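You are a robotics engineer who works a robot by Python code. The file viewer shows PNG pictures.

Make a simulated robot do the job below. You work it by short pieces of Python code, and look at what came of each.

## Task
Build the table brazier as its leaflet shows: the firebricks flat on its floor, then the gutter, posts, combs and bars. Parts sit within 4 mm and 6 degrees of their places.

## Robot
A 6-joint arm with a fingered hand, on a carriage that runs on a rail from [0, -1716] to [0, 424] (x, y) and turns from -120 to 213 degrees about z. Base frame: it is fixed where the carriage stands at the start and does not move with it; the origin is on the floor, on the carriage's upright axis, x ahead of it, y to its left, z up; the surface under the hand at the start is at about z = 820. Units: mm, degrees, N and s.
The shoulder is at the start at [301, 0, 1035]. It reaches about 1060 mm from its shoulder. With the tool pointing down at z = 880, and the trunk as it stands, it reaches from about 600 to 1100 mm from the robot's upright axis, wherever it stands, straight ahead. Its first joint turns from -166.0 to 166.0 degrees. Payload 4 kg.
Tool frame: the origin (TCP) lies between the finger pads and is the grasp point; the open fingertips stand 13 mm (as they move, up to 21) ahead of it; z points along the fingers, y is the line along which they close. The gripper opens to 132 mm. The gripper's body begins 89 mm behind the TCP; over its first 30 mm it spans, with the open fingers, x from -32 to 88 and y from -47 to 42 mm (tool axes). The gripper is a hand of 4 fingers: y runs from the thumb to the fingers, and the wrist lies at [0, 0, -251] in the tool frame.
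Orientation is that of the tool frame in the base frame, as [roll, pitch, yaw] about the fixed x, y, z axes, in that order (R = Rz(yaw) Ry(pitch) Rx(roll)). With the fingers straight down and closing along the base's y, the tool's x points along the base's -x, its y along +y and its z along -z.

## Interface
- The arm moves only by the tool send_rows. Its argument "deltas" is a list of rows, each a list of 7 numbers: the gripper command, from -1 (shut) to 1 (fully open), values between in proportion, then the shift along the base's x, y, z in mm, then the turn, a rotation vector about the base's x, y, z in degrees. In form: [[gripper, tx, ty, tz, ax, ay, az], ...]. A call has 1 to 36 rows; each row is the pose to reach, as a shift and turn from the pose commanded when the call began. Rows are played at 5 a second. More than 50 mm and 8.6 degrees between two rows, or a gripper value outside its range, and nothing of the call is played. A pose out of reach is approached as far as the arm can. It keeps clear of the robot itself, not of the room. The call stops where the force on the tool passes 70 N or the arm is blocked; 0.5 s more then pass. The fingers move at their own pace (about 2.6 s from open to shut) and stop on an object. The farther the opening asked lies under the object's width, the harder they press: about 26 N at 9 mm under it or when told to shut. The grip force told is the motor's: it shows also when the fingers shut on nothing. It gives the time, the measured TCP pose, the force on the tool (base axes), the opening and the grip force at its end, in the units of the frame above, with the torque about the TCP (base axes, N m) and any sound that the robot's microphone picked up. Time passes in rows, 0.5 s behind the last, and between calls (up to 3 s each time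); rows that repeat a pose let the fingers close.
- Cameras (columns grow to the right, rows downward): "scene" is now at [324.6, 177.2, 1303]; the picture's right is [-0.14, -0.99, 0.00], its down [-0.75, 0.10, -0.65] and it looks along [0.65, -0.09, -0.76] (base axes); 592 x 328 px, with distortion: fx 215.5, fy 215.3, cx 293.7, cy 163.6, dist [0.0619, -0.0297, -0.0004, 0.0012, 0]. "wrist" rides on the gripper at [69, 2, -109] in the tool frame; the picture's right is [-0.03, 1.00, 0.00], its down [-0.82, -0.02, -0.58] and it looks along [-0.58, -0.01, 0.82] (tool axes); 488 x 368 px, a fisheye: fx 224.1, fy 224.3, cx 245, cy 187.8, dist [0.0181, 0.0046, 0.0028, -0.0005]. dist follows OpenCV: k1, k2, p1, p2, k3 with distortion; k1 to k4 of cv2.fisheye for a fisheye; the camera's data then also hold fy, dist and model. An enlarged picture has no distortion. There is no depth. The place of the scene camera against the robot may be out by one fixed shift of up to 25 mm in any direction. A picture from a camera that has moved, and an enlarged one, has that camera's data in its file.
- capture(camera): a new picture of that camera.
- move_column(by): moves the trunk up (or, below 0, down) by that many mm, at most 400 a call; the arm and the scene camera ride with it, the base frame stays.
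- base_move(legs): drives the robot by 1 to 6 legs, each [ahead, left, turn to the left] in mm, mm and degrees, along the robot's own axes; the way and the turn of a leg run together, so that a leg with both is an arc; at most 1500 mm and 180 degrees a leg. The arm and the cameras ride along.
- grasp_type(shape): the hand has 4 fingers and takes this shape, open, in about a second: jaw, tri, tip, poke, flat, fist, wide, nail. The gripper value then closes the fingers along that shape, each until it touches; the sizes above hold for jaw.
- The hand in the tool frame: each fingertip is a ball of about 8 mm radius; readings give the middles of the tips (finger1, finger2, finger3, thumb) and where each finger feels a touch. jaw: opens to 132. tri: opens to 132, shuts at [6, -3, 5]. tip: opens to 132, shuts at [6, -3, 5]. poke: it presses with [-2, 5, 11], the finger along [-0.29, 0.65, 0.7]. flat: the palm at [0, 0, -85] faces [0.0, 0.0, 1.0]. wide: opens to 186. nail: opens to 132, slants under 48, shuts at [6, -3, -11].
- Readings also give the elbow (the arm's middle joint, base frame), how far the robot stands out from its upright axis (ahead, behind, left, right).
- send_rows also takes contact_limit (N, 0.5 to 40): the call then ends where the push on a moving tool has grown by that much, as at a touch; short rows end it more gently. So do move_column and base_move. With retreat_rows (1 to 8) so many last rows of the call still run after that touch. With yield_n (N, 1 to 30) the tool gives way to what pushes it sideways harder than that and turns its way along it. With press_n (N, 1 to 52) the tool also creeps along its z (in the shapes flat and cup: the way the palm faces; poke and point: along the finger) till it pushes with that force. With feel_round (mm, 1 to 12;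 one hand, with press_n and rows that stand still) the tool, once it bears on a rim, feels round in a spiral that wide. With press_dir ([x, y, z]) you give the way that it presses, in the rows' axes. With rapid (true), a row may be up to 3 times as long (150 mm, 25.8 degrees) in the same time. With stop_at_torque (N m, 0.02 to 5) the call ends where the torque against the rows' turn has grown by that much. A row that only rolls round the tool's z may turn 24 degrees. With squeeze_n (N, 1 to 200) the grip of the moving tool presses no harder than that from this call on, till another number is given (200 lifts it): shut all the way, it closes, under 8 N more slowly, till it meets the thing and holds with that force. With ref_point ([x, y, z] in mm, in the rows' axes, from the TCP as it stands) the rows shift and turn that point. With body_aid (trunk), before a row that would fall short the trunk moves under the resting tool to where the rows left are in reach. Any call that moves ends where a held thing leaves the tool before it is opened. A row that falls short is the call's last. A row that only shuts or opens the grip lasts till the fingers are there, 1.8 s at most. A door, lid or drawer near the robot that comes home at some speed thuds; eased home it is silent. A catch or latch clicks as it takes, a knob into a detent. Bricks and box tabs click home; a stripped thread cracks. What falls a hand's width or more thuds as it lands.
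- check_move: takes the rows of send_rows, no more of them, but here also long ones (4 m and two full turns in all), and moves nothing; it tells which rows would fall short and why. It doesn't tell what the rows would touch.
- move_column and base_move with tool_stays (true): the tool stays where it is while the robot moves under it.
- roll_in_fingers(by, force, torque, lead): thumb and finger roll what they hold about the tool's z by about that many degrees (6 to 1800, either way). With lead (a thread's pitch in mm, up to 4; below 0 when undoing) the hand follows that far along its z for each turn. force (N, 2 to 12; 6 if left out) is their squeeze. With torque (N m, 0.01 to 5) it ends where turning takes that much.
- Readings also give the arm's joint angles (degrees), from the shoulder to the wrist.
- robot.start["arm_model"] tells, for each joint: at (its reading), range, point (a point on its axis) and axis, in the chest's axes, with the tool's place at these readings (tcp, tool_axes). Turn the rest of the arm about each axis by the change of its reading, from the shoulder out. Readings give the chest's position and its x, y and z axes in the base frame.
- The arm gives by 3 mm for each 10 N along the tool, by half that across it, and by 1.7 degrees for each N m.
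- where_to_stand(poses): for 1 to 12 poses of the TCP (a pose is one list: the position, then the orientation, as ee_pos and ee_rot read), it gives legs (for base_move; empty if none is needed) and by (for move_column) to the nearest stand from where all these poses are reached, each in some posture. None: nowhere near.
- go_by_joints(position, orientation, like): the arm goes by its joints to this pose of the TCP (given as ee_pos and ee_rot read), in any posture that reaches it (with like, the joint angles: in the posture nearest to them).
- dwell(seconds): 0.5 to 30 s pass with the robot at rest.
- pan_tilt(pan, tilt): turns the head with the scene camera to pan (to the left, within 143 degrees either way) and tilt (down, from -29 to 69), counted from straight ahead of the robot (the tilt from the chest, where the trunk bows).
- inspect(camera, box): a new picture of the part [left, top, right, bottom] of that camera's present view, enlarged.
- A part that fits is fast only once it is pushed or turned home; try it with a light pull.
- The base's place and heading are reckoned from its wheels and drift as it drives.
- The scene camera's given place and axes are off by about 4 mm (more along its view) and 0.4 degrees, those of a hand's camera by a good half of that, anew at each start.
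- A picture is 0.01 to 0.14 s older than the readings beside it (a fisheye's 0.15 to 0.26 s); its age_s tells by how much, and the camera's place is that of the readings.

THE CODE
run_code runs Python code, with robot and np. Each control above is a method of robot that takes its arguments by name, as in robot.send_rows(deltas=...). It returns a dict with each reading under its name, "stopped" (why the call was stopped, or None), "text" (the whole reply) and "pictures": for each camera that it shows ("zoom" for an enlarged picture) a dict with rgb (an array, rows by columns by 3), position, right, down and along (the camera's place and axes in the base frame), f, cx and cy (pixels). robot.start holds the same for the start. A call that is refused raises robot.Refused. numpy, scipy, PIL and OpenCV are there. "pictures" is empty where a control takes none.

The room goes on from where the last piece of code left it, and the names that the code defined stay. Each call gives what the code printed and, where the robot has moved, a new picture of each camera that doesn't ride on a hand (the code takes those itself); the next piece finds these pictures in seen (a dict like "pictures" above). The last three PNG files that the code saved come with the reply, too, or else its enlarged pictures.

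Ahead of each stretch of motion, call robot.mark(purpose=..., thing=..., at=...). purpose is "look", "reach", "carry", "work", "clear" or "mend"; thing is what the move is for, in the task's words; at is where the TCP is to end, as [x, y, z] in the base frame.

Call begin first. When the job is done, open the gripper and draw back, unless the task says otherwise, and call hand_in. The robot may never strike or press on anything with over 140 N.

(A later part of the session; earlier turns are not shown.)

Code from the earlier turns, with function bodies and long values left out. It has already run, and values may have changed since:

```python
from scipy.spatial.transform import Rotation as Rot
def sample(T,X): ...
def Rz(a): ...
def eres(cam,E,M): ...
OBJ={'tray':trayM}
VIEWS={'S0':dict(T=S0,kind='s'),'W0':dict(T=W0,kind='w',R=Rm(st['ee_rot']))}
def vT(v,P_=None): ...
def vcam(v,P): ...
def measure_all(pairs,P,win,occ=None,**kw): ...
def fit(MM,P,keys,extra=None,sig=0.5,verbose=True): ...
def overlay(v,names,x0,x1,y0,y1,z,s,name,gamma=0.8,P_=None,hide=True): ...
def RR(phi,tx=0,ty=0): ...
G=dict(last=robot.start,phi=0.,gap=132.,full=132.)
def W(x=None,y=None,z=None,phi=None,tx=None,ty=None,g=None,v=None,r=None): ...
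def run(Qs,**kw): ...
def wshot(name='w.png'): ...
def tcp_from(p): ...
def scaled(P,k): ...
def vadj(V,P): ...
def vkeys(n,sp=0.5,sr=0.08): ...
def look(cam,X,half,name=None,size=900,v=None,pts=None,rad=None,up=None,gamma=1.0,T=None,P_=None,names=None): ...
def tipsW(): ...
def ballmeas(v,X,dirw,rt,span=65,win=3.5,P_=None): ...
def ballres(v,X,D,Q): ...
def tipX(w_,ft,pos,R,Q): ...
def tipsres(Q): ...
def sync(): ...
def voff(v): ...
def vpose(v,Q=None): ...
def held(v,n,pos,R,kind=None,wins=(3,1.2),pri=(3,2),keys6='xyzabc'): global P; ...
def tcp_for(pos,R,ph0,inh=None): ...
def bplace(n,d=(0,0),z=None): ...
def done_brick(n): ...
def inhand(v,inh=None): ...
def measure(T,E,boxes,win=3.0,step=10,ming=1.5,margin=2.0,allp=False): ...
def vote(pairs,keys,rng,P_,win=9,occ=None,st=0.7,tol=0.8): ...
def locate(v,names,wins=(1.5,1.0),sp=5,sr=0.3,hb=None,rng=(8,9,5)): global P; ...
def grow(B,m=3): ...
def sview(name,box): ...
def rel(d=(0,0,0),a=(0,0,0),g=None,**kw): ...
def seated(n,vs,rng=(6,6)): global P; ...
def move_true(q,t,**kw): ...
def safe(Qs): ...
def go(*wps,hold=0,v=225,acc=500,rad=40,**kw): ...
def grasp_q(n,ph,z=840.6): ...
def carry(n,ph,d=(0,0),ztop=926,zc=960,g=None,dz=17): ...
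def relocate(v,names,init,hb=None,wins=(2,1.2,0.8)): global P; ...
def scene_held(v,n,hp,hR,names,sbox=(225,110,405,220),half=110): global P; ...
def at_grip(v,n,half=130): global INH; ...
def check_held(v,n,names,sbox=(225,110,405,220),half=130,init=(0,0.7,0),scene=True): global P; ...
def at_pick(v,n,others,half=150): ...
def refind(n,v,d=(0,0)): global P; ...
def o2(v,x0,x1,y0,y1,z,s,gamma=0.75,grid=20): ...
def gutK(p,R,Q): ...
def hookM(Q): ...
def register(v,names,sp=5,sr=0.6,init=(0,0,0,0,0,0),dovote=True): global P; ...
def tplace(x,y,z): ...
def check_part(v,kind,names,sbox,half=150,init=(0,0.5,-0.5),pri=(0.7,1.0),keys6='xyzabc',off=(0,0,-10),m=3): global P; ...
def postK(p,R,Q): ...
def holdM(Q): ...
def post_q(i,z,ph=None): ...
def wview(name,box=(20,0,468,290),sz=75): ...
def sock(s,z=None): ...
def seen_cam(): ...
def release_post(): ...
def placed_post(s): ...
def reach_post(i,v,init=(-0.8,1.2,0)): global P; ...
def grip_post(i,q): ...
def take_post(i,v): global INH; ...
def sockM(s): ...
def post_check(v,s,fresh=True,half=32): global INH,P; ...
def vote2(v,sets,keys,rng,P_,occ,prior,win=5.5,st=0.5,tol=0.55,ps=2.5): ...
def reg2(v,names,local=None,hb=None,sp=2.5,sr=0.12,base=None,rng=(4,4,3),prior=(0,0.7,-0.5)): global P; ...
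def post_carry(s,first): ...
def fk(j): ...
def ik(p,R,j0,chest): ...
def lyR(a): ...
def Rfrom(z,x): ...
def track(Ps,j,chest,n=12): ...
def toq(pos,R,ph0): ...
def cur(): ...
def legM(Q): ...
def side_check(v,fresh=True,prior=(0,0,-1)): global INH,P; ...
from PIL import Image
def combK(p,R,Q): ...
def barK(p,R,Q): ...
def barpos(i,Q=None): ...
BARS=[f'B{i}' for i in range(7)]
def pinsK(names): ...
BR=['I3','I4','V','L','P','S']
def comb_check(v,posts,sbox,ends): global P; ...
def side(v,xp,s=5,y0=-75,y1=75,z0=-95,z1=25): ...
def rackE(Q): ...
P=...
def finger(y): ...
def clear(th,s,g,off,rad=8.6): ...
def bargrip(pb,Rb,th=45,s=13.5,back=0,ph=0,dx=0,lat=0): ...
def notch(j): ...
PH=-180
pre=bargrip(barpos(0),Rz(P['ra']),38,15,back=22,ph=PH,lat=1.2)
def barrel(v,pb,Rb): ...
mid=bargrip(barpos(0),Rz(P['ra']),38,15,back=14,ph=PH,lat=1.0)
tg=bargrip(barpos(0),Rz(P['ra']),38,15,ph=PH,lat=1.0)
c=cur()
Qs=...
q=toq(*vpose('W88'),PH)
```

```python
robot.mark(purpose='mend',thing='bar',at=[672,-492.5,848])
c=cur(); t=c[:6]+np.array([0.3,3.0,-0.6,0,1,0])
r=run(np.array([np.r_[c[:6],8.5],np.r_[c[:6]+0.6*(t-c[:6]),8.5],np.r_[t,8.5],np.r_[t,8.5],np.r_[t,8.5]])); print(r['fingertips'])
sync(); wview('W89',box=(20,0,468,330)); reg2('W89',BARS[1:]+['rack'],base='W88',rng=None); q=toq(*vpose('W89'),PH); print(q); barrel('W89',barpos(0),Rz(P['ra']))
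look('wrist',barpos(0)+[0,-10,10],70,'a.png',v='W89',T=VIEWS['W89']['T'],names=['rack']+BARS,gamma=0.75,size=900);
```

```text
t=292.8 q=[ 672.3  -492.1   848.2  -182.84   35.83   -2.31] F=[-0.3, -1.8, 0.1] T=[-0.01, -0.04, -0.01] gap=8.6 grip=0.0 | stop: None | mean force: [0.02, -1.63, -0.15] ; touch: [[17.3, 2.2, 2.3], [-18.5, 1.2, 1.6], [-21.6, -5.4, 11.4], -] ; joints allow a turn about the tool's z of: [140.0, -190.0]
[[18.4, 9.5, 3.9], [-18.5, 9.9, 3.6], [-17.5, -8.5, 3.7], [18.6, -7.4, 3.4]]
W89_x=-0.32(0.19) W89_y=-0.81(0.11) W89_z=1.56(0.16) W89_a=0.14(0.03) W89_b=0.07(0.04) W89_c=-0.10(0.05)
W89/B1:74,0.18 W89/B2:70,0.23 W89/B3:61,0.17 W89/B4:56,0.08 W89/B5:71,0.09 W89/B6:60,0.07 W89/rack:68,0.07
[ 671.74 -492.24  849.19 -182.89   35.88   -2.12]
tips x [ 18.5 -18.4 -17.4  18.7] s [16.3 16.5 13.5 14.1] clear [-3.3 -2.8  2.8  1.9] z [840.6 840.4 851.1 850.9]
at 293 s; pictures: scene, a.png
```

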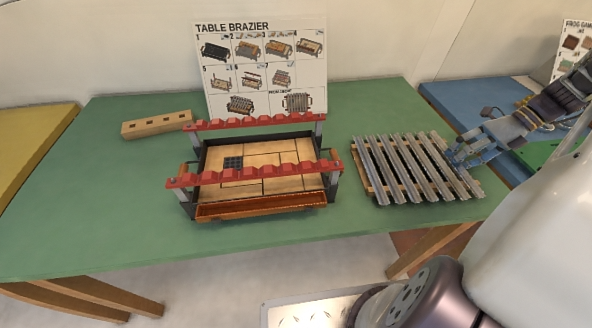

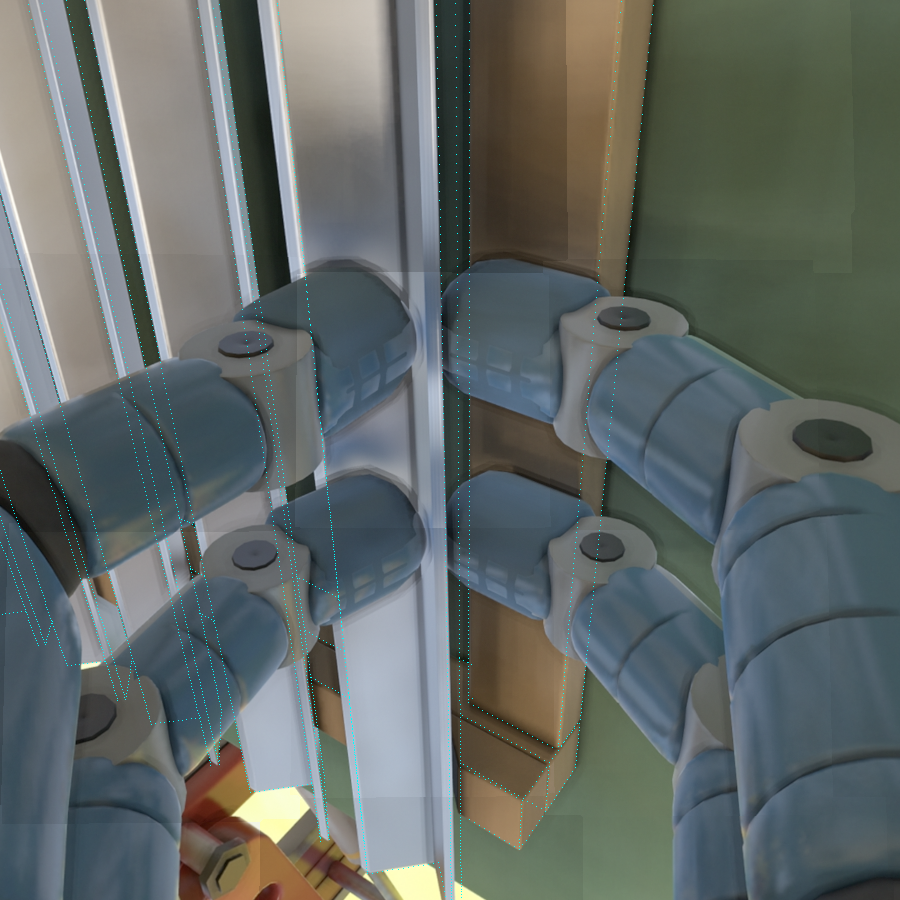

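```python
c=cur(); t=c[:6]+np.array([0,-0.4,0.3,0,0,0])
r=run(np.array([np.r_[t,0]]*3),squeeze_n=12); print(r['fingertips'])
robot.mark(purpose='carry',thing='bar',at=list(map(float,np.round(bargrip(notch(0),Rz(0),ph=PH)[:3],1))))
r=go(rel((0,-1,26)),v=40,acc=150,hold=3); print(r['fingertips'])
sync(); wview('W90',box=(20,0,468,330)); vkeys('W90'); p,R=vpose('W90')
def bar_guess(p,R,s=14,roll=0):
    B=RR(PH,45+roll,0).T; u=np.array([0,-1,1])/2**.5; n=np.array([0,1,1])/2**.5
    Rb=R@B; return p+R@[0,0,5]-Rb@(u*s+n*1.1),Rb
hp,hR=held('W90',None,*bar_guess(p,R,14,-3),kind=barK,wins=(3,2,1.0),pri=(3,4))
INH=(R.T@(hp-p),R.T@hR); print(hp,Rot.from_matrix(hR).as_euler('xyz',degrees=True),INH[0]); barrel('W90',hp,hR)
look('wrist',hp+[-10,-5,10],80,'a.png',v='W90',T=VIEWS['W90']['T'],names=['h'],gamma=0.75,size=900);
```

```text
t=293.8 q=[ 672.3  -492.2   848.2  -183.     35.83   -2.2 ] F=[0.4, -1.3, -0.1] T=[0.02, 0.05, -0.09] gap=2.7 grip=11.9 | stop: None | mean force: [0.0, -1.44, 1.27] ; touch: [[17.9, 3.8, 3.2], [-18.1, 4.3, 3.5], [-18.3, 2.1, 3.7], [18.0, 2.7, 4.4]] ; joints allow a turn about the tool's z of: [140.0, -190.0]
[[18.4, 9.5, 3.9], [-18.2, 9.0, 3.7], [-18.0, -3.2, 4.1], [18.4, -4.2, 2.8]]
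t=295.5 q=[ 673.   -493.5   873.9  -182.87   35.93   -2.23] F=[0.0, 0.2, -1.7] T=[-0.03, 0.02, -0.03] gap=2.4 grip=11.9 | stop: None | mean force: [0.29, 0.07, -1.02] ; touch: [[17.6, 3.6, 3.2], [-19.2, 4.1, 4.0], [-17.8, 2.4, 3.6], [19.5, 1.0, 3.9]] ; joints allow a turn about the tool's z of: [140.0, -200.0]
[[18.1, 7.9, 4.2], [-18.2, 9.0, 3.7], [-18.0, -3.2, 4.1], [18.4, -4.2, 2.8]]
hx=1.25(2.43) hy=-1.41(1.50) hz=-0.37(1.41) ha=2.19(1.01) hb=0.20(0.52) hc=-0.00(0.46)
W90/h:83,0.32
[ 673.91 -483.16  857.73] [-3.97 -0.05 -2.96] [ 1.32  1.67 18.56]
tips x [ 16.7 -19.6 -19.4  17. ] s [14.9 15.4 13.9 15.2] clear [-3.2 -2.  -4.1 -2.8] z [865.8 865.4 872.2 874.1]
at 296 s; pictures: scene, a.png
```

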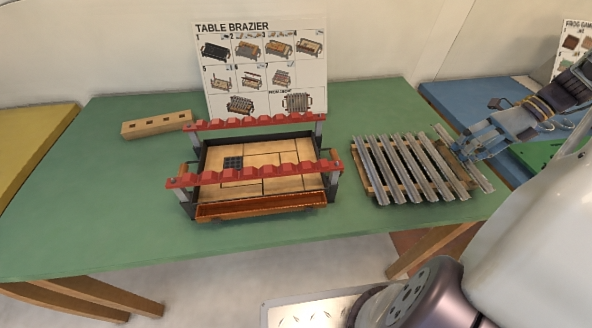

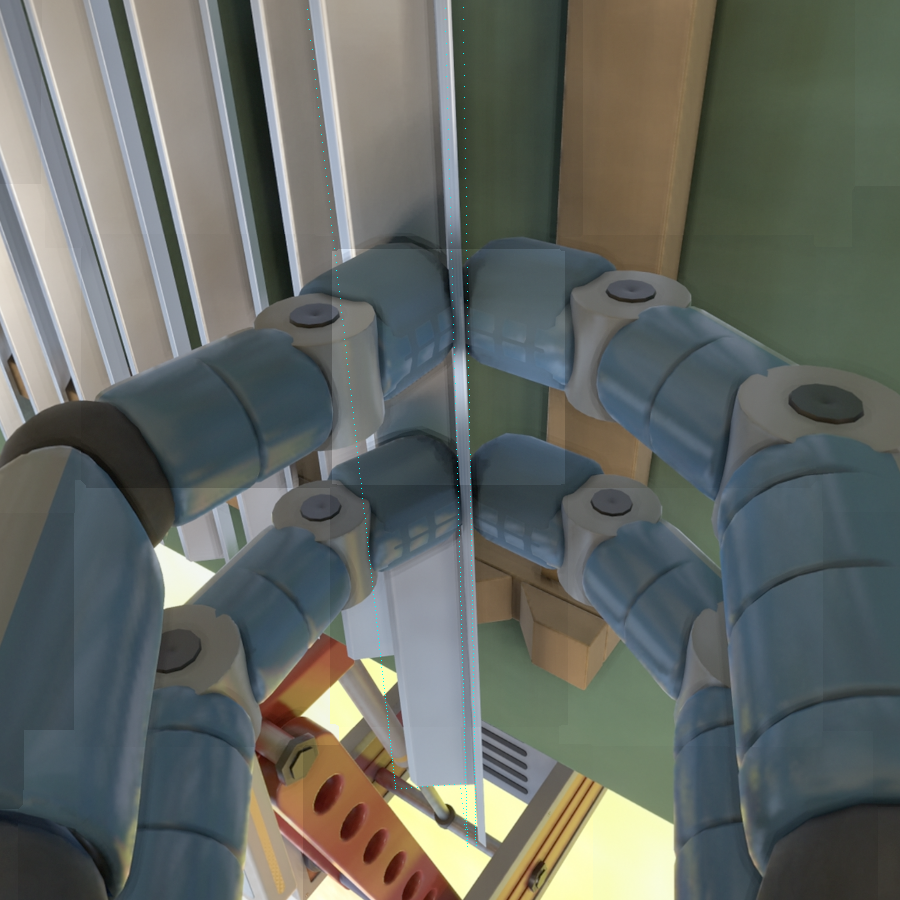

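```python
def bar_guess(v,s=14,roll=0):
    p,R=vpose(v); t=VIEWS[v]['tips']; a=(t[0]+t[3])/2; b=(t[1]+t[2])/2
    yaw=np.degrees(np.arctan2(a[1]-b[1],a[0]-b[0]))
    u=np.array([0,-1,1])/2**.5; n=np.array([0,1,1])/2**.5
    Rb=R@Rz(yaw)@RR(PH,45+roll,0).T; return p+R@[0,(a[1]+b[1])/2,5.5]-Rb@(u*s+n*1.1),Rb
def barfit(vs,hp,hR,rng=(2.5,1.5,2.5,5),verbose=True):
    """multi-start fit of a held bar; moves about the pinch point"""
    global P
    OBJ['h']=lambda Q:barK(hp,hR,Q); cand={}
    for v in vs:
        cand[v]=measure(vT(v,P),barK(hp,hR,P)[0],barK(hp,hR,P)[1]+VIEWS[v].get('boxes',[]),win=7,step=6,margin=1,allp=True)
    u=np.array([0,-1,1])/2**.5; n=np.array([0,1,1])/2**.5; c=hp+hR@(u*14)
    def pose(x):
        dR=Rot.from_rotvec(np.radians(hR@(u*x[1]+n*x[4]+np.array([1,0,0])*x[3]))).as_matrix()
        return c+dR@(hp-c)+hR@(n*x[0]+u*x[2]+np.array([x[5],0,0])),dR@hR
    cams={v:vcam(v,P) for v in vs}; sid={v:np.array([m[5] for m in cand[v]]) for v in vs}
    def score(x,sg):
        p,R=pose(x); E=barK(p,R,P)[0]; s=0
        for v in vs:
            if not cand[v]: continue
            e=np.exp(-0.5*(eres(cams[v],E,cand[v])/sg)**2); m=np.zeros(sid[v].max()+1); np.maximum.at(m,sid[v],e); s+=m.sum()
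        return s-0.5*((x/np.array([2,1.5,2,5,1.5,2.5]))**2).sum()
    from scipy.optimize import minimize
    rs=np.random.RandomState(0); X=rs.uniform(-1,1,(500,6))*np.r_[rng,1.2,1.5]; X[0]=0
    X=X[np.argsort([-score(x,0.8) for x in X])[:5]]
    res=sorted([minimize(lambda x:-score(x,0.35),minimize(lambda x:-score(x,0.7),x,method='Powell',options=dict(maxfev=150)).x,method='Powell',options=dict(maxfev=200)) for x in X],key=lambda o:o.fun)
    if verbose: print('barfit',[(round(-o.fun),np.round(o.x,1).tolist()) for o in res[:2]])
    p,R=pose(res[0].x); return held(vs,None,p,R,kind=barK,wins=(0.8,),pri=(1.5,2))
sview('S90',(420,110,510,205)); vkeys('S90')
for a in 'xyzabc': P['S90_'+a]=P['S71_'+a]; P['W90_'+a]=P['W89_'+a]
import time; t0=time.time()
hp,hR=barfit(['W90','S90'],*bar_guess('W90',14,0)); print(time.time()-t0)
p,R=vpose('W90'); INH=(R.T@(hp-p),R.T@hR); print(hp,Rot.from_matrix(hR).as_euler('xyz',degrees=True),INH[0]); barrel('W90',hp,hR)
ims=[np.array(look(c_,hp+[-10,-5,10],h_,v=v,T=VIEWS[v]['T'],names=['h'],gamma=0.75,size=750)['I']) for c_,v,h_ in(('wrist','W90',80),('scene','S90',130))]
Image.fromarray(np.hstack(ims)).save('a.png')
```

```text
barfit [(255, [-0.0, -0.6, 1.6, 0.8, 0.3, 0.6]), (236, [0.8, -1.3, 1.6, 1.3, 0.3, -0.2])]
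hx=-0.32(0.25) hy=0.08(0.09) hz=0.07(0.05) ha=0.11(0.23) hb=0.02(0.05) hc=-0.01(0.05)
W90/h:70,0.17 S90/h:176,0.10
12.195673704147339
[ 672.42 -485.17  859.24] [-8.11 -0.66 -2.04] [ 0.21  3.18 17.86]
tips x [ 17.7 -18.6 -18.2  18.2] s [13.8 14.2 13.6 15. ] clear [-3.2 -2.7 -3.2 -2.9] z [867.6 867.2 874.  875.9]
at 296 s; pictures: a.png
```

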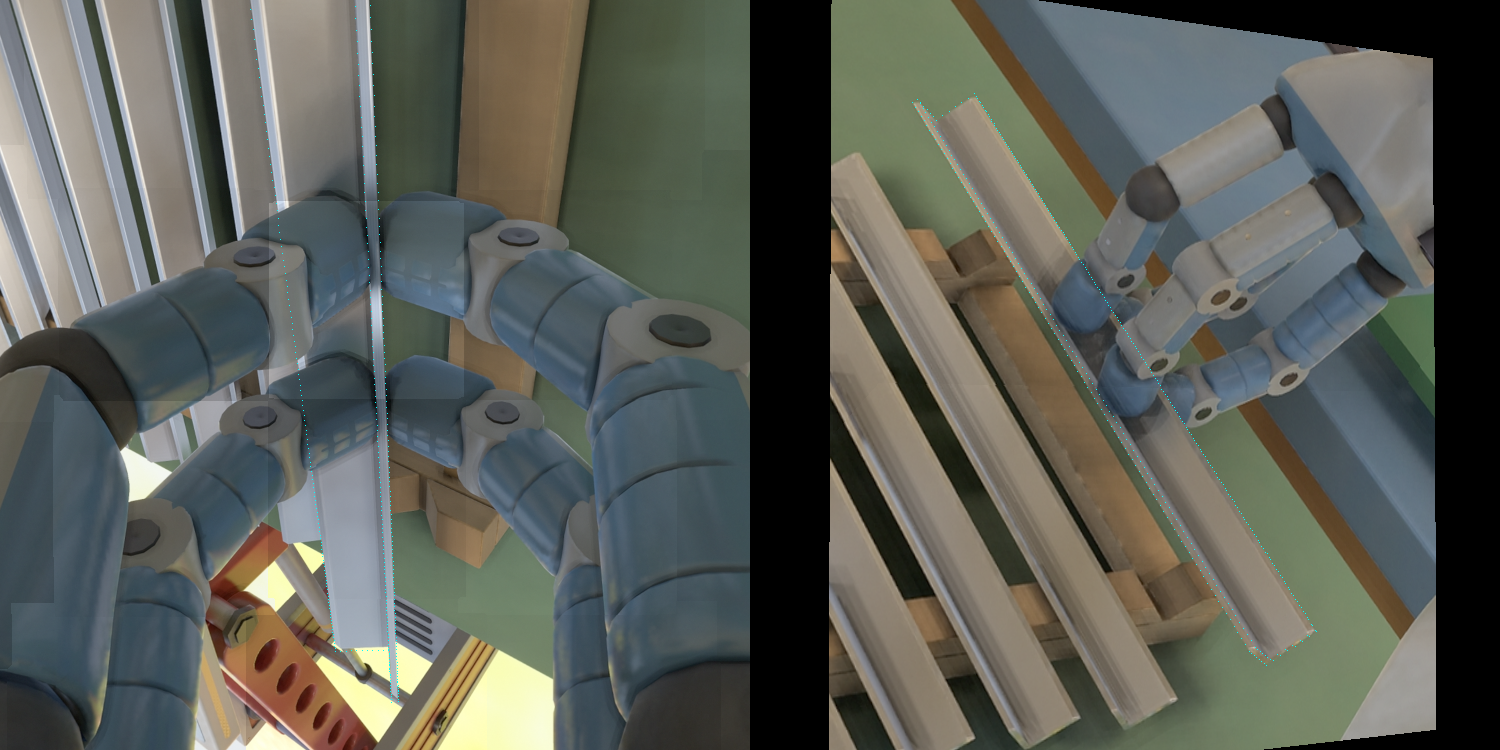

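```python
for n,x in(('KN',604.6),('KF',774.6)):
    P.update({n+'x':x,n+'y':54.9,n+'z':951.,n+'a':0.,n+'t':0.})
    OBJ[n]=(lambda n:lambda Q:combK([Q[n+'x'],Q[n+'y'],Q[n+'z']],Rot.from_euler('xz',[Q[n+'t'],Q[n+'a']],degrees=True).as_matrix(),Q))(n)
for n in('CF','CN'): OBJ.pop(n,None)
sview('S91',(150,105,360,232)); reg2('S91',['tray']+BR+['gut'],sp=1.0,sr=0.08,base='S70',rng=None)
for win in(2,1):
    M=measure_all([('S91','KN'),('S91','KF')],P,win,occ=['KN','KF'],step=6,margin=1); P=fit(M,P,[n+a for n in('KN','KF') for a in 'xyzat'],verbose=win==1)
overlay('S91',['KN','KF'],570,810,-150,260,960,3,'b.png')
def notch(j): return np.array([tplace(0,0,0)[0],(P['KNy']+P['KFy'])/2+120-40*j,(P['KNz']+P['KFz'])/2+8])
t=tcp_for(notch(0)+[0,0,17],Rz(0),PH); print(notch(0),t)
c=cur()
r=go(W(674,-480,930,v=90),W(682,-300,1010,*(c[3:6]+0.6*(t[3:6]-c[3:6]))),W(t[0],t[1]-50,1008,*t[3:]),W(*t),hold=3,v=140,acc=180,rad=60); print(r['fingertips'])
```

```text
S91_x=0.70(0.16) S91_y=0.00(0.40) S91_z=0.40(0.25) S91_a=-0.02(0.03) S91_b=0.09(0.03) S91_c=0.00(0.02)
S91/tray:317,0.14 S91/I3:53,0.40 S91/I4:61,0.21 S91/V:43,0.06 S91/L:31,0.12 S91/P:35,0.24 S91/S:49,0.49 S91/gut:199,0.15
KNx=604.34(0.18) KNy=55.10(0.08) KNz=951.10(0.22) KNa=0.02(0.10) KNt=0.03(0.12) KFx=774.84(0.29) KFy=54.73(0.07) KFz=950.70(0.22) KFa=-0.26(0.15) KFt=-0.14(0.12)
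S91/KN:247,0.25 S91/KF:247,0.26
[689.57 174.92 958.9 ] [ 689.33  164.77  990.95 -181.14   44.1    -0.31]
t=302.2 q=[ 690.5   163.1   991.4  -181.3    44.2    -0.45] F=[-0.1, 0.7, -2.3] T=[0.02, -0.01, -0.01] gap=2.4 grip=11.9 | stop: None | mean force: [0.15, 0.19, -1.5] ; touch: [[18.0, 3.8, 4.2], [-18.7, 4.4, 3.8], [-17.8, 1.6, 4.3], [19.1, 1.2, 3.6]] ; joints allow a turn about the tool's z of: [110.0, -230.0]
[[18.1, 7.9, 4.2], [-18.2, 9.0, 3.7], [-18.0, -3.2, 4.1], [18.0, -4.0, 3.7]]
at 302 s; pictures: scene, b.png
```

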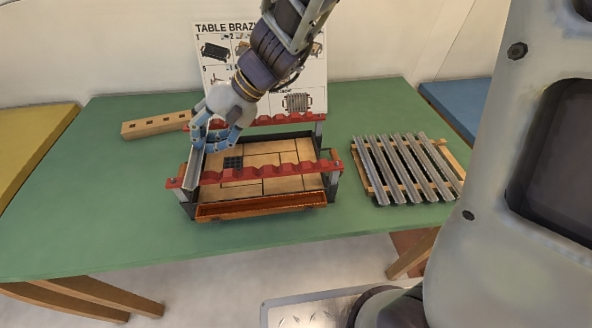

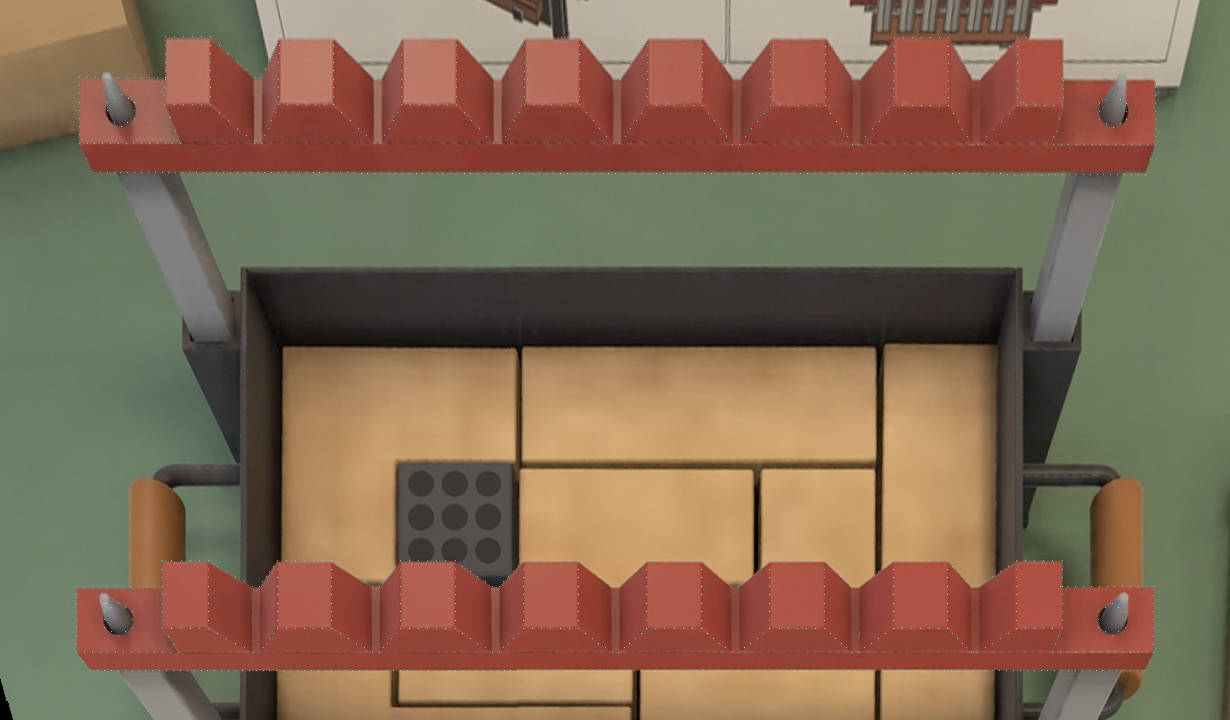

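```python
PLACED=[]
def bar_check(v,j):
    global P,INH
    sync(); wview(v,box=(20,0,468,330)); vkeys(v); hp,hR=inhand(v)
    hb=[(hp,hR,[-128,-18,-4],[128,18,19])]
    reg2(v,['tray','KN']+BR+PLACED,hb=hb,rng=(4,4,4),prior=(0,0.5,0))
    hp,hR=held(v,None,*inhand(v),kind=barK,pri=(1,0.7),wins=(1.0,0.7)); print('wrist:',hp,Rot.from_matrix(hR).as_euler('xyz',degrees=True))
    s='S'+v; sview(s,(150,100,360,232)); p,R=vpose(v)
    hand=[(p,R,[-40,-55,-140],[100,55,15]),(p,R,[-70,-70,-500],[70,70,-140])]
    reg2(s,['tray','KN','KF','gut']+PLACED,hb=hb+hand,sp=1.0,sr=0.08,base='S91',rng=None)
    VIEWS[s]['boxes']=[(p,R,[-32,-55,-140],[32,55,15]),(p,R,[-32,-55,-140],[100,55,-85]),hand[1]]
    hp,hR=held([v,s],None,hp,hR,kind=barK,pri=(1.5,1),wins=(1.5,0.9)); e=Rot.from_matrix(hR).as_euler('xyz',degrees=True); print('both:',hp,e,'off',hp-notch(j))
    INH=(R.T@(hp-p),R.T@hR); print('inh',INH[0]); barrel(v,hp,hR)
    ims=[np.array(look('wrist',hp+[-40,0,0],110,v=v,T=VIEWS[v]['T'],names=['h','KN','tray']+BR+PLACED,gamma=0.75,size=750)['I']),np.array(look('scene',hp+[-10,0,0],120,v=s,T=VIEWS[s]['T'],names=['h','KN','KF']+PLACED,gamma=0.75,size=750)['I'])]
    Image.fromarray(np.hstack(ims)).save('a.png'); return hp,hR
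hp,hR=bar_check('W92',0)
```

```text
vote [ 0.5 -1.  -0.5] 2107 next 1694 [ 0. -1. -3.]
W92_x=0.09(0.33) W92_y=-1.04(0.29) W92_z=-0.34(0.21) W92_a=0.04(0.07) W92_b=-0.09(0.09) W92_c=-0.00(0.05)
W92/tray:73,0.19 W92/KN:9,0.18 W92/I3:11,0.12 W92/I4:6,0.10 W92/V:38,0.37 W92/L:21,0.26 W92/P:45,0.09 W92/S:50,0.15
hx=-0.27(0.90) hy=1.48(0.49) hz=-1.67(0.43) ha=-0.80(0.31) hb=0.07(0.23) hc=0.31(0.26)
W92/h:101,0.19
wrist: [688.82 175.23 973.56] [-0.75  0.03  0.23]
SW92_x=0.44(0.18) SW92_y=0.34(0.34) SW92_z=0.13(0.24) SW92_a=-0.04(0.03) SW92_b=0.05(0.03) SW92_c=-0.01(0.02)
SW92/tray:213,0.10 SW92/KN:150,0.21 SW92/KF:40,0.25 SW92/gut:199,0.15
hx=0.93(0.36) hy=0.08(0.38) hz=-0.12(0.33) ha=-0.25(0.31) hb=0.06(0.20) hc=0.02(0.21)
W92/h:101,0.18 SW92/h:65,0.21
both: [689.75 175.32 973.45] [-1.01  0.1   0.25] off [ 0.18  0.4  14.54]
inh [ 0.86  3.29 20.24]
tips x [ 17.  -19.4 -18.9  17.1] s [16.2 16.3 16.  16.7] clear [-3.  -2.6 -3.3 -3.3] z [981.6 981.5 989.7 990.3]
at 302 s; pictures: a.png
```

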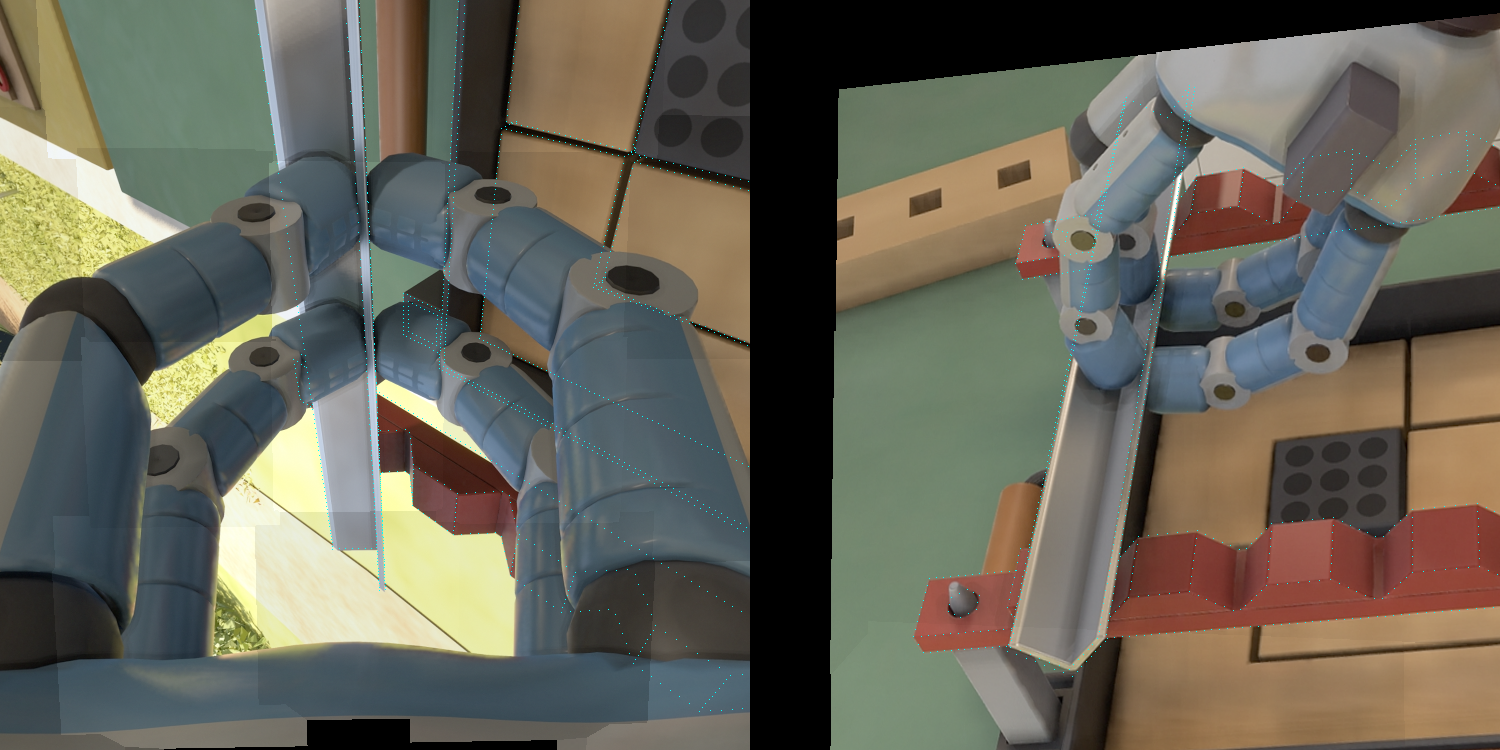

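```python
r=go(rel((-0.2,-0.3,-16),(-0.1,0.5,0)),v=40,contact_limit=2.5)
def toolview(v,s=6,x0=-135,x1=45,y0=-25,y1=15,z=0):
    p,R=vpose(v); T=vT(v); xs=np.arange(x1,x0,-1/s); ys=np.arange(y0,y1,1/s); Y,X=np.meshgrid(ys,xs)
    Xw=np.stack([X.ravel(),Y.ravel(),np.full(Y.size,z)],1)@R.T+p
    return (255*(sample(T,Xw).reshape(Y.shape+(3,))/255)**0.75).astype(np.uint8)
Image.fromarray(np.hstack([toolview('W90'),toolview('W92')])).save('b.png')
ims=[np.array(look('scene',X,35,v='SW92',size=600,gamma=0.7,up=(0,0,1))['I']) for X in([590,175,962],[775,175,965])]
Image.fromarray(np.hstack(ims)).save('a.png')
```

```text
t=303.2 q=[ 689.4   163.8   975.5  -181.26   44.7    -0.54] F=[0.1, 0.0, -1.0] T=[0.0, 0.04, -0.01] gap=2.4 grip=11.9 | stop: None | touch: [[18.4, 2.9, 4.5], [-18.7, 4.1, 3.7], [-18.2, 1.9, 3.4], [19.0, 0.9, 3.8]] ; joints allow a turn about the tool's z of: [120.0, -220.0]
at 303 s; pictures: scene, b.png, a.png
```

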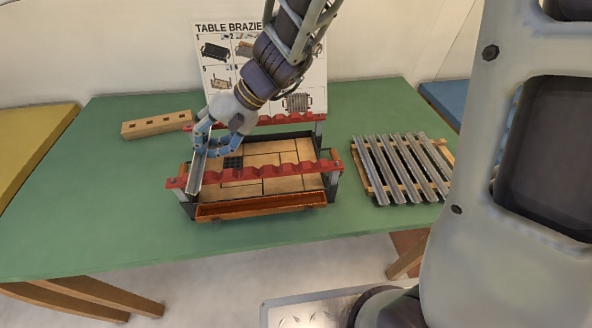

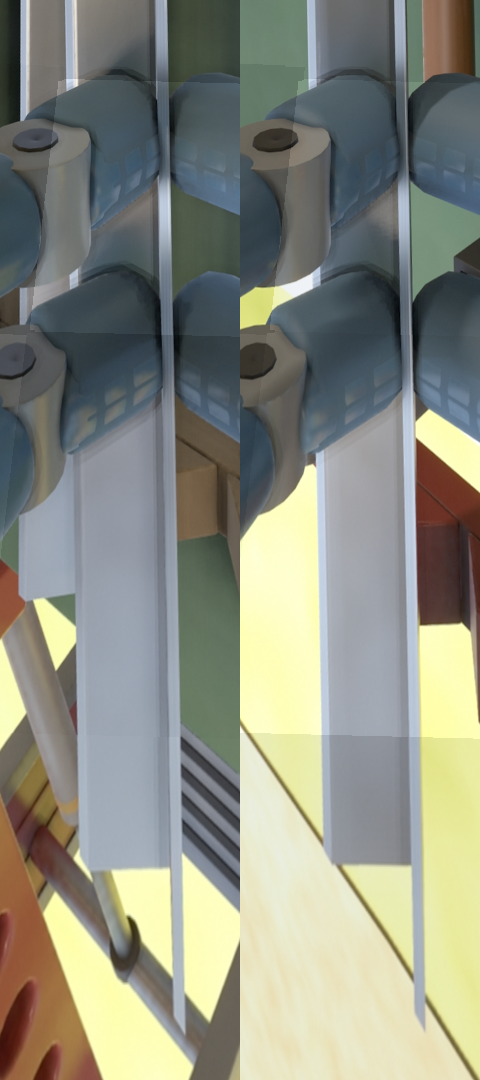

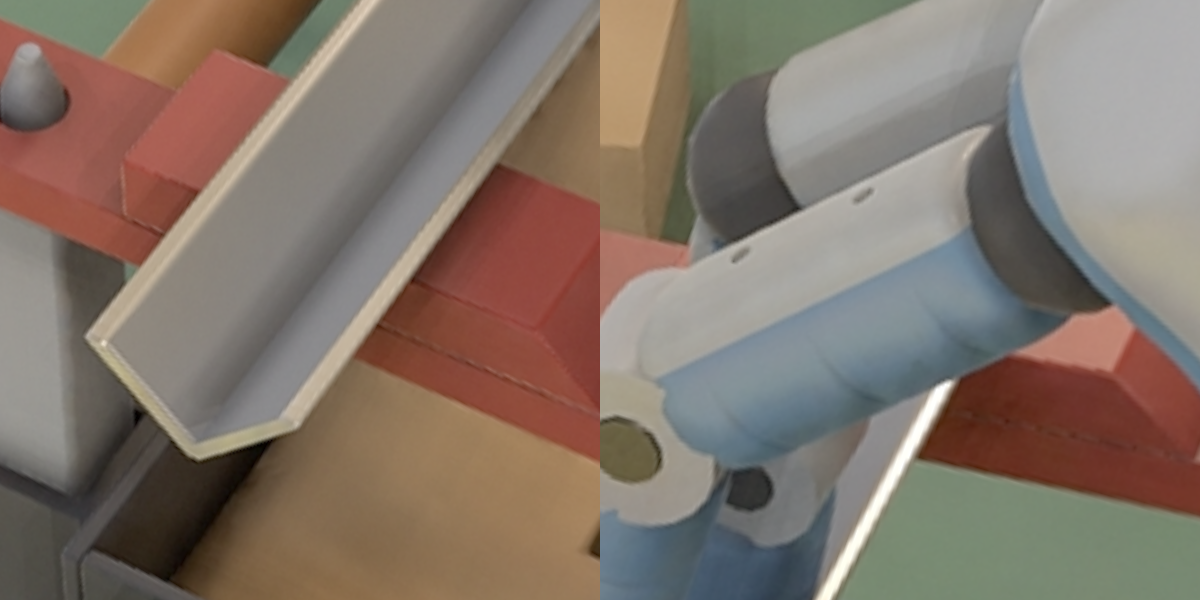

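```python
robot.mark(purpose='clear',thing='bar',at=[689.4,145,1000])
c=cur(); r=run(np.array([np.r_[c[:6],11]]*2)); print(r['fingertips'])
```

```text
t=304.9 q=[ 690.    163.5   973.9  -181.26   44.7    -0.54] F=[-0.4, 0.4, -0.3] T=[-0.01, 0.02, 0.05] gap=10.7 grip=0.0 | stop: None | mean force: [-0.11, -0.06, 0.34] ; joints allow a turn about the tool's z of: [120.0, -220.0]
[[17.6, 12.8, 5.6], [-18.3, 13.4, 4.5], [-17.6, -12.4, 4.4], [17.5, -12.3, 4.8]]
at 305 s; pictures: scene
```

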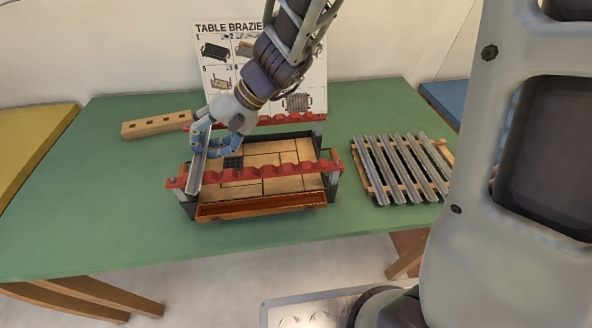

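```python
def add_placed(j):
    n=f'D{j}'; q=notch(j); P.update({n+'x':float(q[0]),n+'y':float(q[1]),n+'z':float(q[2]),n+'a':0.,n+'r':0.})
    OBJ[n]=lambda Q:barK([Q[n+'x'],Q[n+'y'],Q[n+'z']],Rot.from_euler('xz',[Q[n+'r'],Q[n+'a']],degrees=True).as_matrix(),Q); PLACED.append(n)
    OBJ.pop(f'B{j}',None); BARS.remove(f'B{j}')
def to_next(i,th,s,g=None):
    global tg,pre,q
    pb,Rb=barpos(i),Rz(P['ra']); tg=bargrip(pb,Rb,th,s,ph=PH); pre=bargrip(pb,Rb,th,s,back=20,ph=PH)
    robot.mark(purpose='reach',thing='bar',at=list(map(float,np.round(tg[:3],1))))
    c=cur(); a=c[3:6]; b=pre[3:6]; ymid=min(-150,c[1]-70)
    r=go(rel((0,-18,18),v=70,r=10),W(686,ymid,1003,*(a+0.5*(b-a)),g=g),W(*(pre+[0,-4,48,0,0,0])),W(*pre),hold=3); print(r['fingertips'])
    v=f'WP{i}'; sync(); wview(v,box=(20,0,468,330)); reg2(v,BARS+['rack'],rng=(4,4,4),prior=(0,0,1)); q=toq(*vpose(v),PH); print(q,q-pre); barrel(v,pb,Rb)
    im=look('wrist',pb+[-10,-10,10],90,v=v,T=VIEWS[v]['T'],names=['rack']+BARS,gamma=0.75,size=750)['I']; return im
def check_placed(s):
    global P
    sview(s,(150,100,360,232)); reg2(s,['tray','KN','KF','gut'],sp=1.0,sr=0.08,base='S91',rng=None)
    for win in(2.5,1.5,0.9):
        M=measure_all([(s,n) for n in PLACED],P,win,occ=PLACED+['KN','KF'],step=8,margin=1); P=fit(M,P,[n+a for n in PLACED for a in 'xyzar'],verbose=False)
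    for n in PLACED: print(n,np.round(np.array([P[n+a] for a in 'xyz'])-notch(int(n[1])),1),'yaw',round(P[n+'a'],1),'roll',round(P[n+'r'],1))
    return look('scene',[680,55,960],230,v=s,T=VIEWS[s]['T'],names=['KN','KF']+PLACED,gamma=0.75,size=750)['I']
add_placed(0)
im=to_next(1,34,15.8); im2=check_placed('SD0'); Image.fromarray(np.hstack([np.array(im),np.array(im2)])).save('a.png')
```

```text
t=309.4 q=[ 673.5  -470.1   861.4  -183.23   33.95   -1.81] F=[-0.6, -0.3, -0.2] T=[-0.02, 0.02, 0.02] gap=11.7 grip=0.0 | stop: None | mean force: [0.04, -0.24, 0.05] ; joints allow a turn about the tool's z of: [140.0, -200.0]
[[17.6, 12.8, 5.6], [-18.3, 13.4, 4.5], [-18.8, -14.5, 4.7], [17.5, -12.3, 4.8]]
vote [ 0. -1.  2.] 4386 next 3861 [0.5 1.5 2.5]
WP1_x=0.14(0.16) WP1_y=-1.59(0.08) WP1_z=1.79(0.16) WP1_a=0.19(0.03) WP1_b=0.05(0.04) WP1_c=-0.08(0.04)
WP1/B1:103,0.03 WP1/B2:72,0.17 WP1/B3:73,0.22 WP1/B4:86,0.26 WP1/B5:70,0.14 WP1/B6:76,0.10 WP1/rack:73,0.05
[ 672.08 -470.38  863.43 -183.25   34.11   -1.7 ] [-0.73  0.06  1.62 -0.25  0.16  0.08]
tips x [ 16.8 -19.1 -19.5  16.8] s [38.4 39.6 34.1 34.4] clear [3.3 3.5 5.7 3.3] z [851.5 852.3 867.8 866.3]
SD0_x=0.41(0.14) SD0_y=0.23(0.31) SD0_z=-0.01(0.22) SD0_a=-0.03(0.03) SD0_b=0.05(0.02) SD0_c=-0.01(0.02)
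SD0/tray:263,0.12 SD0/KN:163,0.21 SD0/KF:162,0.23 SD0/gut:199,0.14
D0 [ 1.8 -0.1 -1.8] yaw -0.3 roll -2.2
at 309 s; pictures: scene, a.png
```

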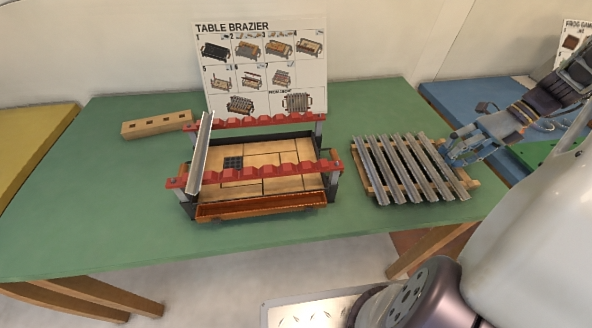

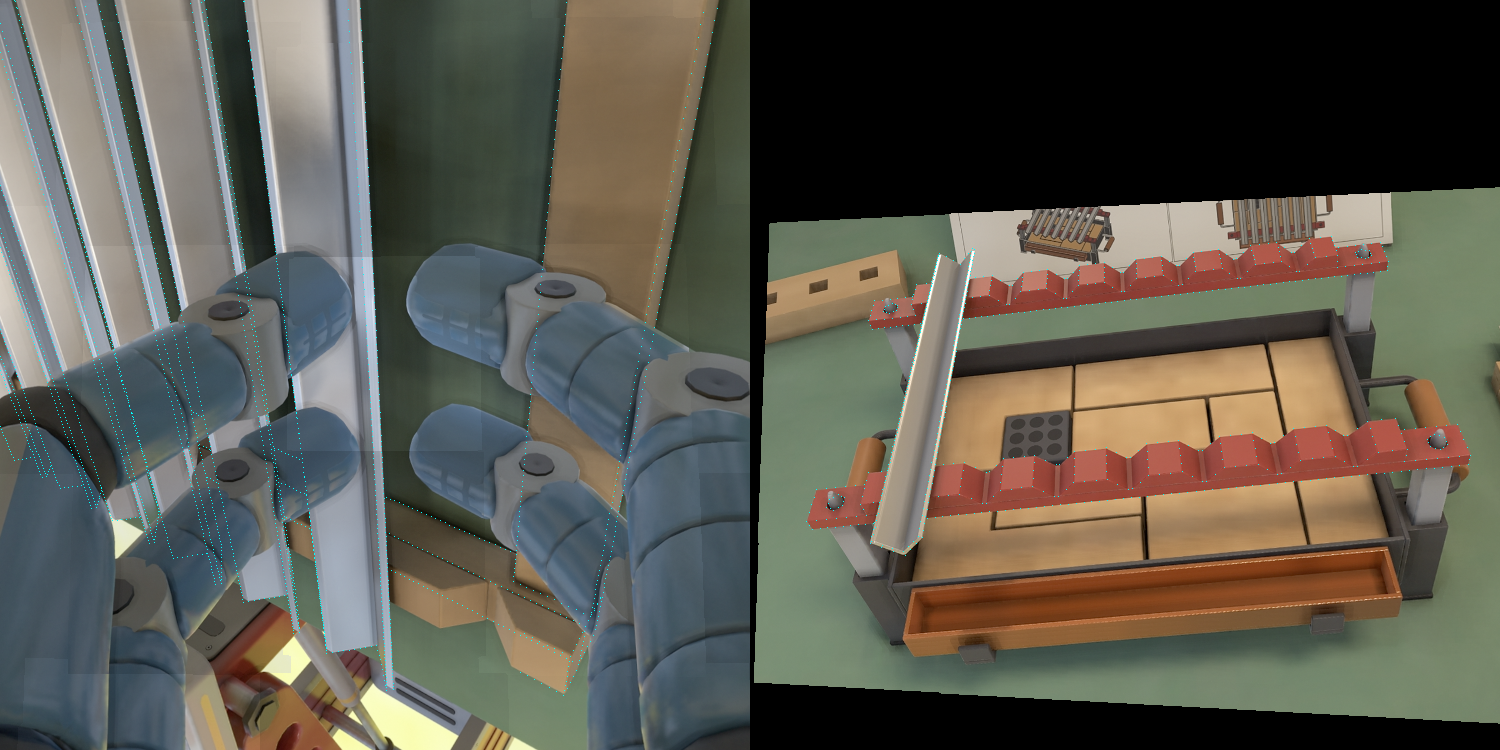

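```python
P['bl']=125.0
def slide_in(i):
    global q
    pb,Rb=barpos(i),Rz(P['ra']); mid=tg+(pre-tg)*0.6
    r=go(move_true(q,mid),move_true(q,tg),v=50,rad=3,hold=1,contact_limit=2.5); print(r['fingertips'])
    v=f'WG{i}'; sync(); wview(v,box=(20,0,468,330)); reg2(v,BARS+['rack'],base=f'WP{i}',rng=(2,2,2),prior=(0,0,0)); q=toq(*vpose(v),PH); print(q,q-tg); barrel(v,pb,Rb)
    look('wrist',pb+[0,-10,10],70,'a.png',v=v,T=VIEWS[v]['T'],names=['rack']+BARS,gamma=0.75,size=750)
slide_in(1)
```

```text
t=310.6 q=[ 673.3  -455.    847.6  -182.73   33.87   -1.51] F=[-0.4, -0.4, 0.6] T=[-0.01, -0.02, 0.0] gap=11.7 grip=0.0 | stop: None | touch: [-, -, -, [22.8, -14.8, 13.9]] ; joints allow a turn about the tool's z of: [140.0, -200.0]
[[17.6, 12.8, 5.6], [-18.3, 13.4, 4.5], [-18.8, -14.5, 4.7], [17.5, -12.3, 4.8]]
vote [-0.5 -2.   0.5] 4012 next 3894 [0.  0.5 0.5]
WG1_x=-0.06(0.15) WG1_y=-3.92(0.08) WG1_z=2.72(0.14) WG1_a=0.19(0.03) WG1_b=0.04(0.04) WG1_c=-0.03(0.04)
WG1/B1:83,0.03 WG1/B2:73,0.19 WG1/B3:71,0.27 WG1/B4:63,0.22 WG1/B5:68,0.16 WG1/B6:74,0.12 WG1/rack:76,0.07
[ 672.51 -459.05  851.1  -182.76   34.1    -1.35] [-1.04 -2.73  3.43  0.24  0.14  0.43]
tips x [ 16.7 -19.2 -19.8  16.5] s [21.5 23.  17.5 17.6] clear [3.9 4.3 4.9 2.7] z [839.2 840.  855.4 853.9]
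at 311 s; pictures: scene, a.png
```

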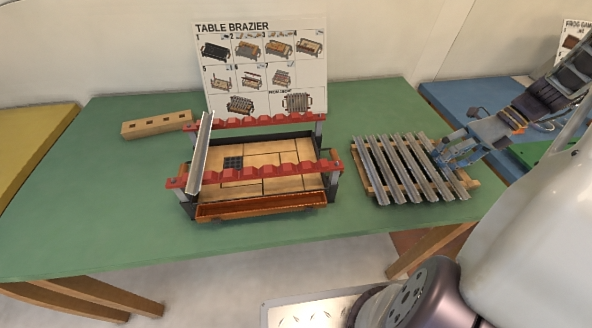

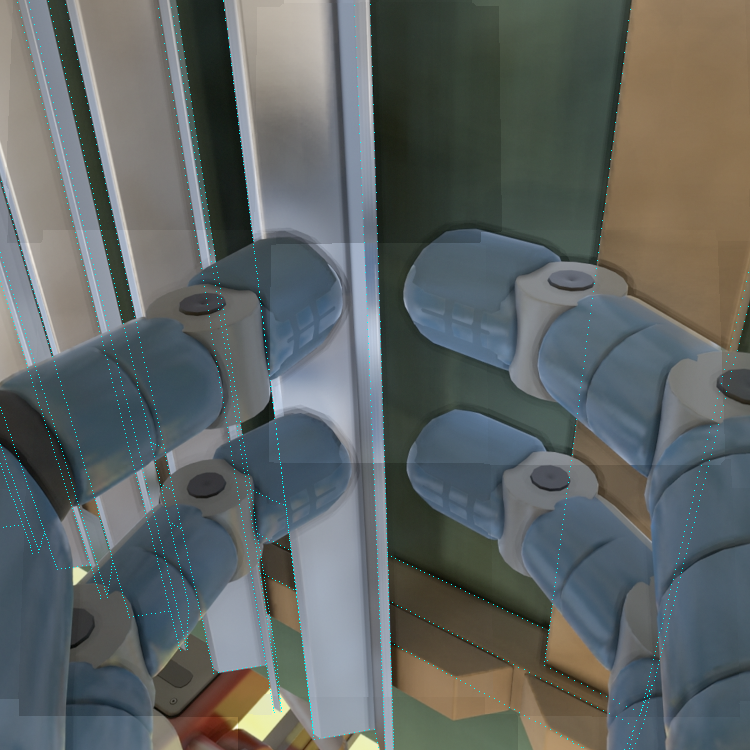

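```python
def touches(r):
    l=[l for l in r['text'].split('\n') if l.startswith('touch')]
    return eval(l[0][6:].replace('-,','None,').replace('-]','None]')) if l else [None]*4
def pinch(back=0.0):
    c=cur(); t=c[:6]+np.array([0,-0.707*back,0.707*back,0,0,0])
    r=run(np.array([np.r_[t,0]]*4),squeeze_n=12); print(r['fingertips']); tc=touches(r)
    return all(x is not None and abs(x[2]-4)<3.5 for x in tc) and r['grip_force']>10
def carry_bar(i,s=15.5):
    global INH
    v=f'WH{i}'; sync(); wview(v,box=(20,0,468,330)); vkeys(v)
    for a in 'xyzabc': P[v+'_'+a]=P[f'WP{i}_'+a]
    p,R=vpose(v); hp,hR=bar_guess(v,s-1.7,0); hp=hp+hR[:,0]*((barpos(i)-hp)@hR[:,0]); INH=(R.T@(hp-p),R.T@hR); print('inh',INH[0])
    t=tcp_for(notch(i)+[0,0,18],Rz(0),PH); c=cur(); print(t)
    robot.mark(purpose='carry',thing='bar',at=list(map(float,np.round(t[:3]-[0,0,18],1))))
    ym=min(c[1]+170,-200)
    r=go(rel((0,-1,22),v=40,r=10),W(c[0]+1,c[1]+8,935,v=90),W(683,ym,1010,*(c[3:6]+0.6*(t[3:6]-c[3:6]))),W(t[0],t[1]-35,1010,*t[3:]),W(*t),hold=3,v=140,acc=180,rad=60); print(r['fingertips'])
    return not r['stopped']
ok=pinch(0.7)
if ok and carry_bar(1): hp,hR=bar_check('WC1',1)
```

```text
t=312.0 q=[ 673.2  -454.7   847.6  -182.66   34.07   -1.37] F=[-0.7, 1.0, 0.0] T=[-0.01, 0.02, -0.03] gap=0.6 grip=12.0 | stop: None | mean force: [-0.15, 0.58, 0.16] ; touch: [[17.6, 0.9, 3.2], [-17.8, 1.2, 4.2], [-18.2, -2.0, 4.6], [17.5, -1.9, 5.1]] ; joints allow a turn about the tool's z of: [140.0, -200.0]
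[[18.2, 5.8, 4.2], [-17.7, 5.7, 3.6], [-17.9, -7.2, 5.8], [17.5, -7.8, 4.0]]
inh [ 1.    0.22 19.3 ]
[ 688.58  121.43  990.71 -180.4    45.      0.  ]
t=318.7 q=[ 690.    118.5   990.2  -180.74   44.8    -0.47] F=[0.1, -0.5, -0.8] T=[0.0, 0.01, -0.03] gap=0.6 grip=12.2 | stop: None | mean force: [-0.12, 0.23, -1.3] ; touch: [[17.7, 0.3, 3.9], [-18.3, 0.4, 4.3], [-17.7, -1.1, 4.7], [17.6, -1.7, 4.0]] ; joints allow a turn about the tool's z of: [120.0, -220.0]
[[17.8, 6.0, 3.6], [-17.7, 5.7, 3.6], [-17.9, -7.2, 5.8], [17.5, -7.8, 4.0]]
vote [ 0.5  0.5 -1.5] 2091 next 1724 [ 1.  -0.5  0.5]
WC1_x=0.90(0.29) WC1_y=0.41(0.29) WC1_z=-1.86(0.16) WC1_a=0.00(0.07) WC1_b=0.12(0.08) WC1_c=0.09(0.04)
WC1/tray:45,0.26 WC1/KN:12,0.12 WC1/I3:17,0.25 WC1/I4:15,0.18 WC1/V:23,0.18 WC1/L:7,0.44 WC1/P:43,0.13 WC1/S:71,0.09 WC1/D0:15,0.14
hx=-0.13(0.90) hy=1.56(0.52) hz=-1.56(0.43) ha=0.30(0.31) hb=0.18(0.23) hc=-0.08(0.27)
WC1/h:111,0.17
wrist: [689.32 133.73 973.33] [-0.03  0.22 -0.33]
SWC1_x=0.29(0.20) SWC1_y=0.43(0.31) SWC1_z=-0.07(0.23) SWC1_a=-0.05(0.03) SWC1_b=0.02(0.03) SWC1_c=-0.02(0.02)
SWC1/tray:181,0.09 SWC1/KN:140,0.20 SWC1/KF:29,0.11 SWC1/gut:198,0.14 SWC1/D0:74,0.26
hx=1.60(0.32) hy=0.56(0.35) hz=-0.49(0.29) ha=0.08(0.31) hb=0.03(0.20) hc=0.01(0.21)
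WC1/h:106,0.17 SWC1/h:63,0.20
both: [690.92 134.29 972.84] [ 0.05  0.24 -0.31] off [ 1.35 -0.63 13.94]
inh [ 2.46  0.14 22.25]
tips x [ 15.3 -20.2 -20.4  15. ] s [18.7 18.7 16.4 18.2] clear [-2.2 -2.6 -2.7 -2.2] z [981.9 982.3 989.8 991.3]
at 319 s; pictures: scene, a.png
```

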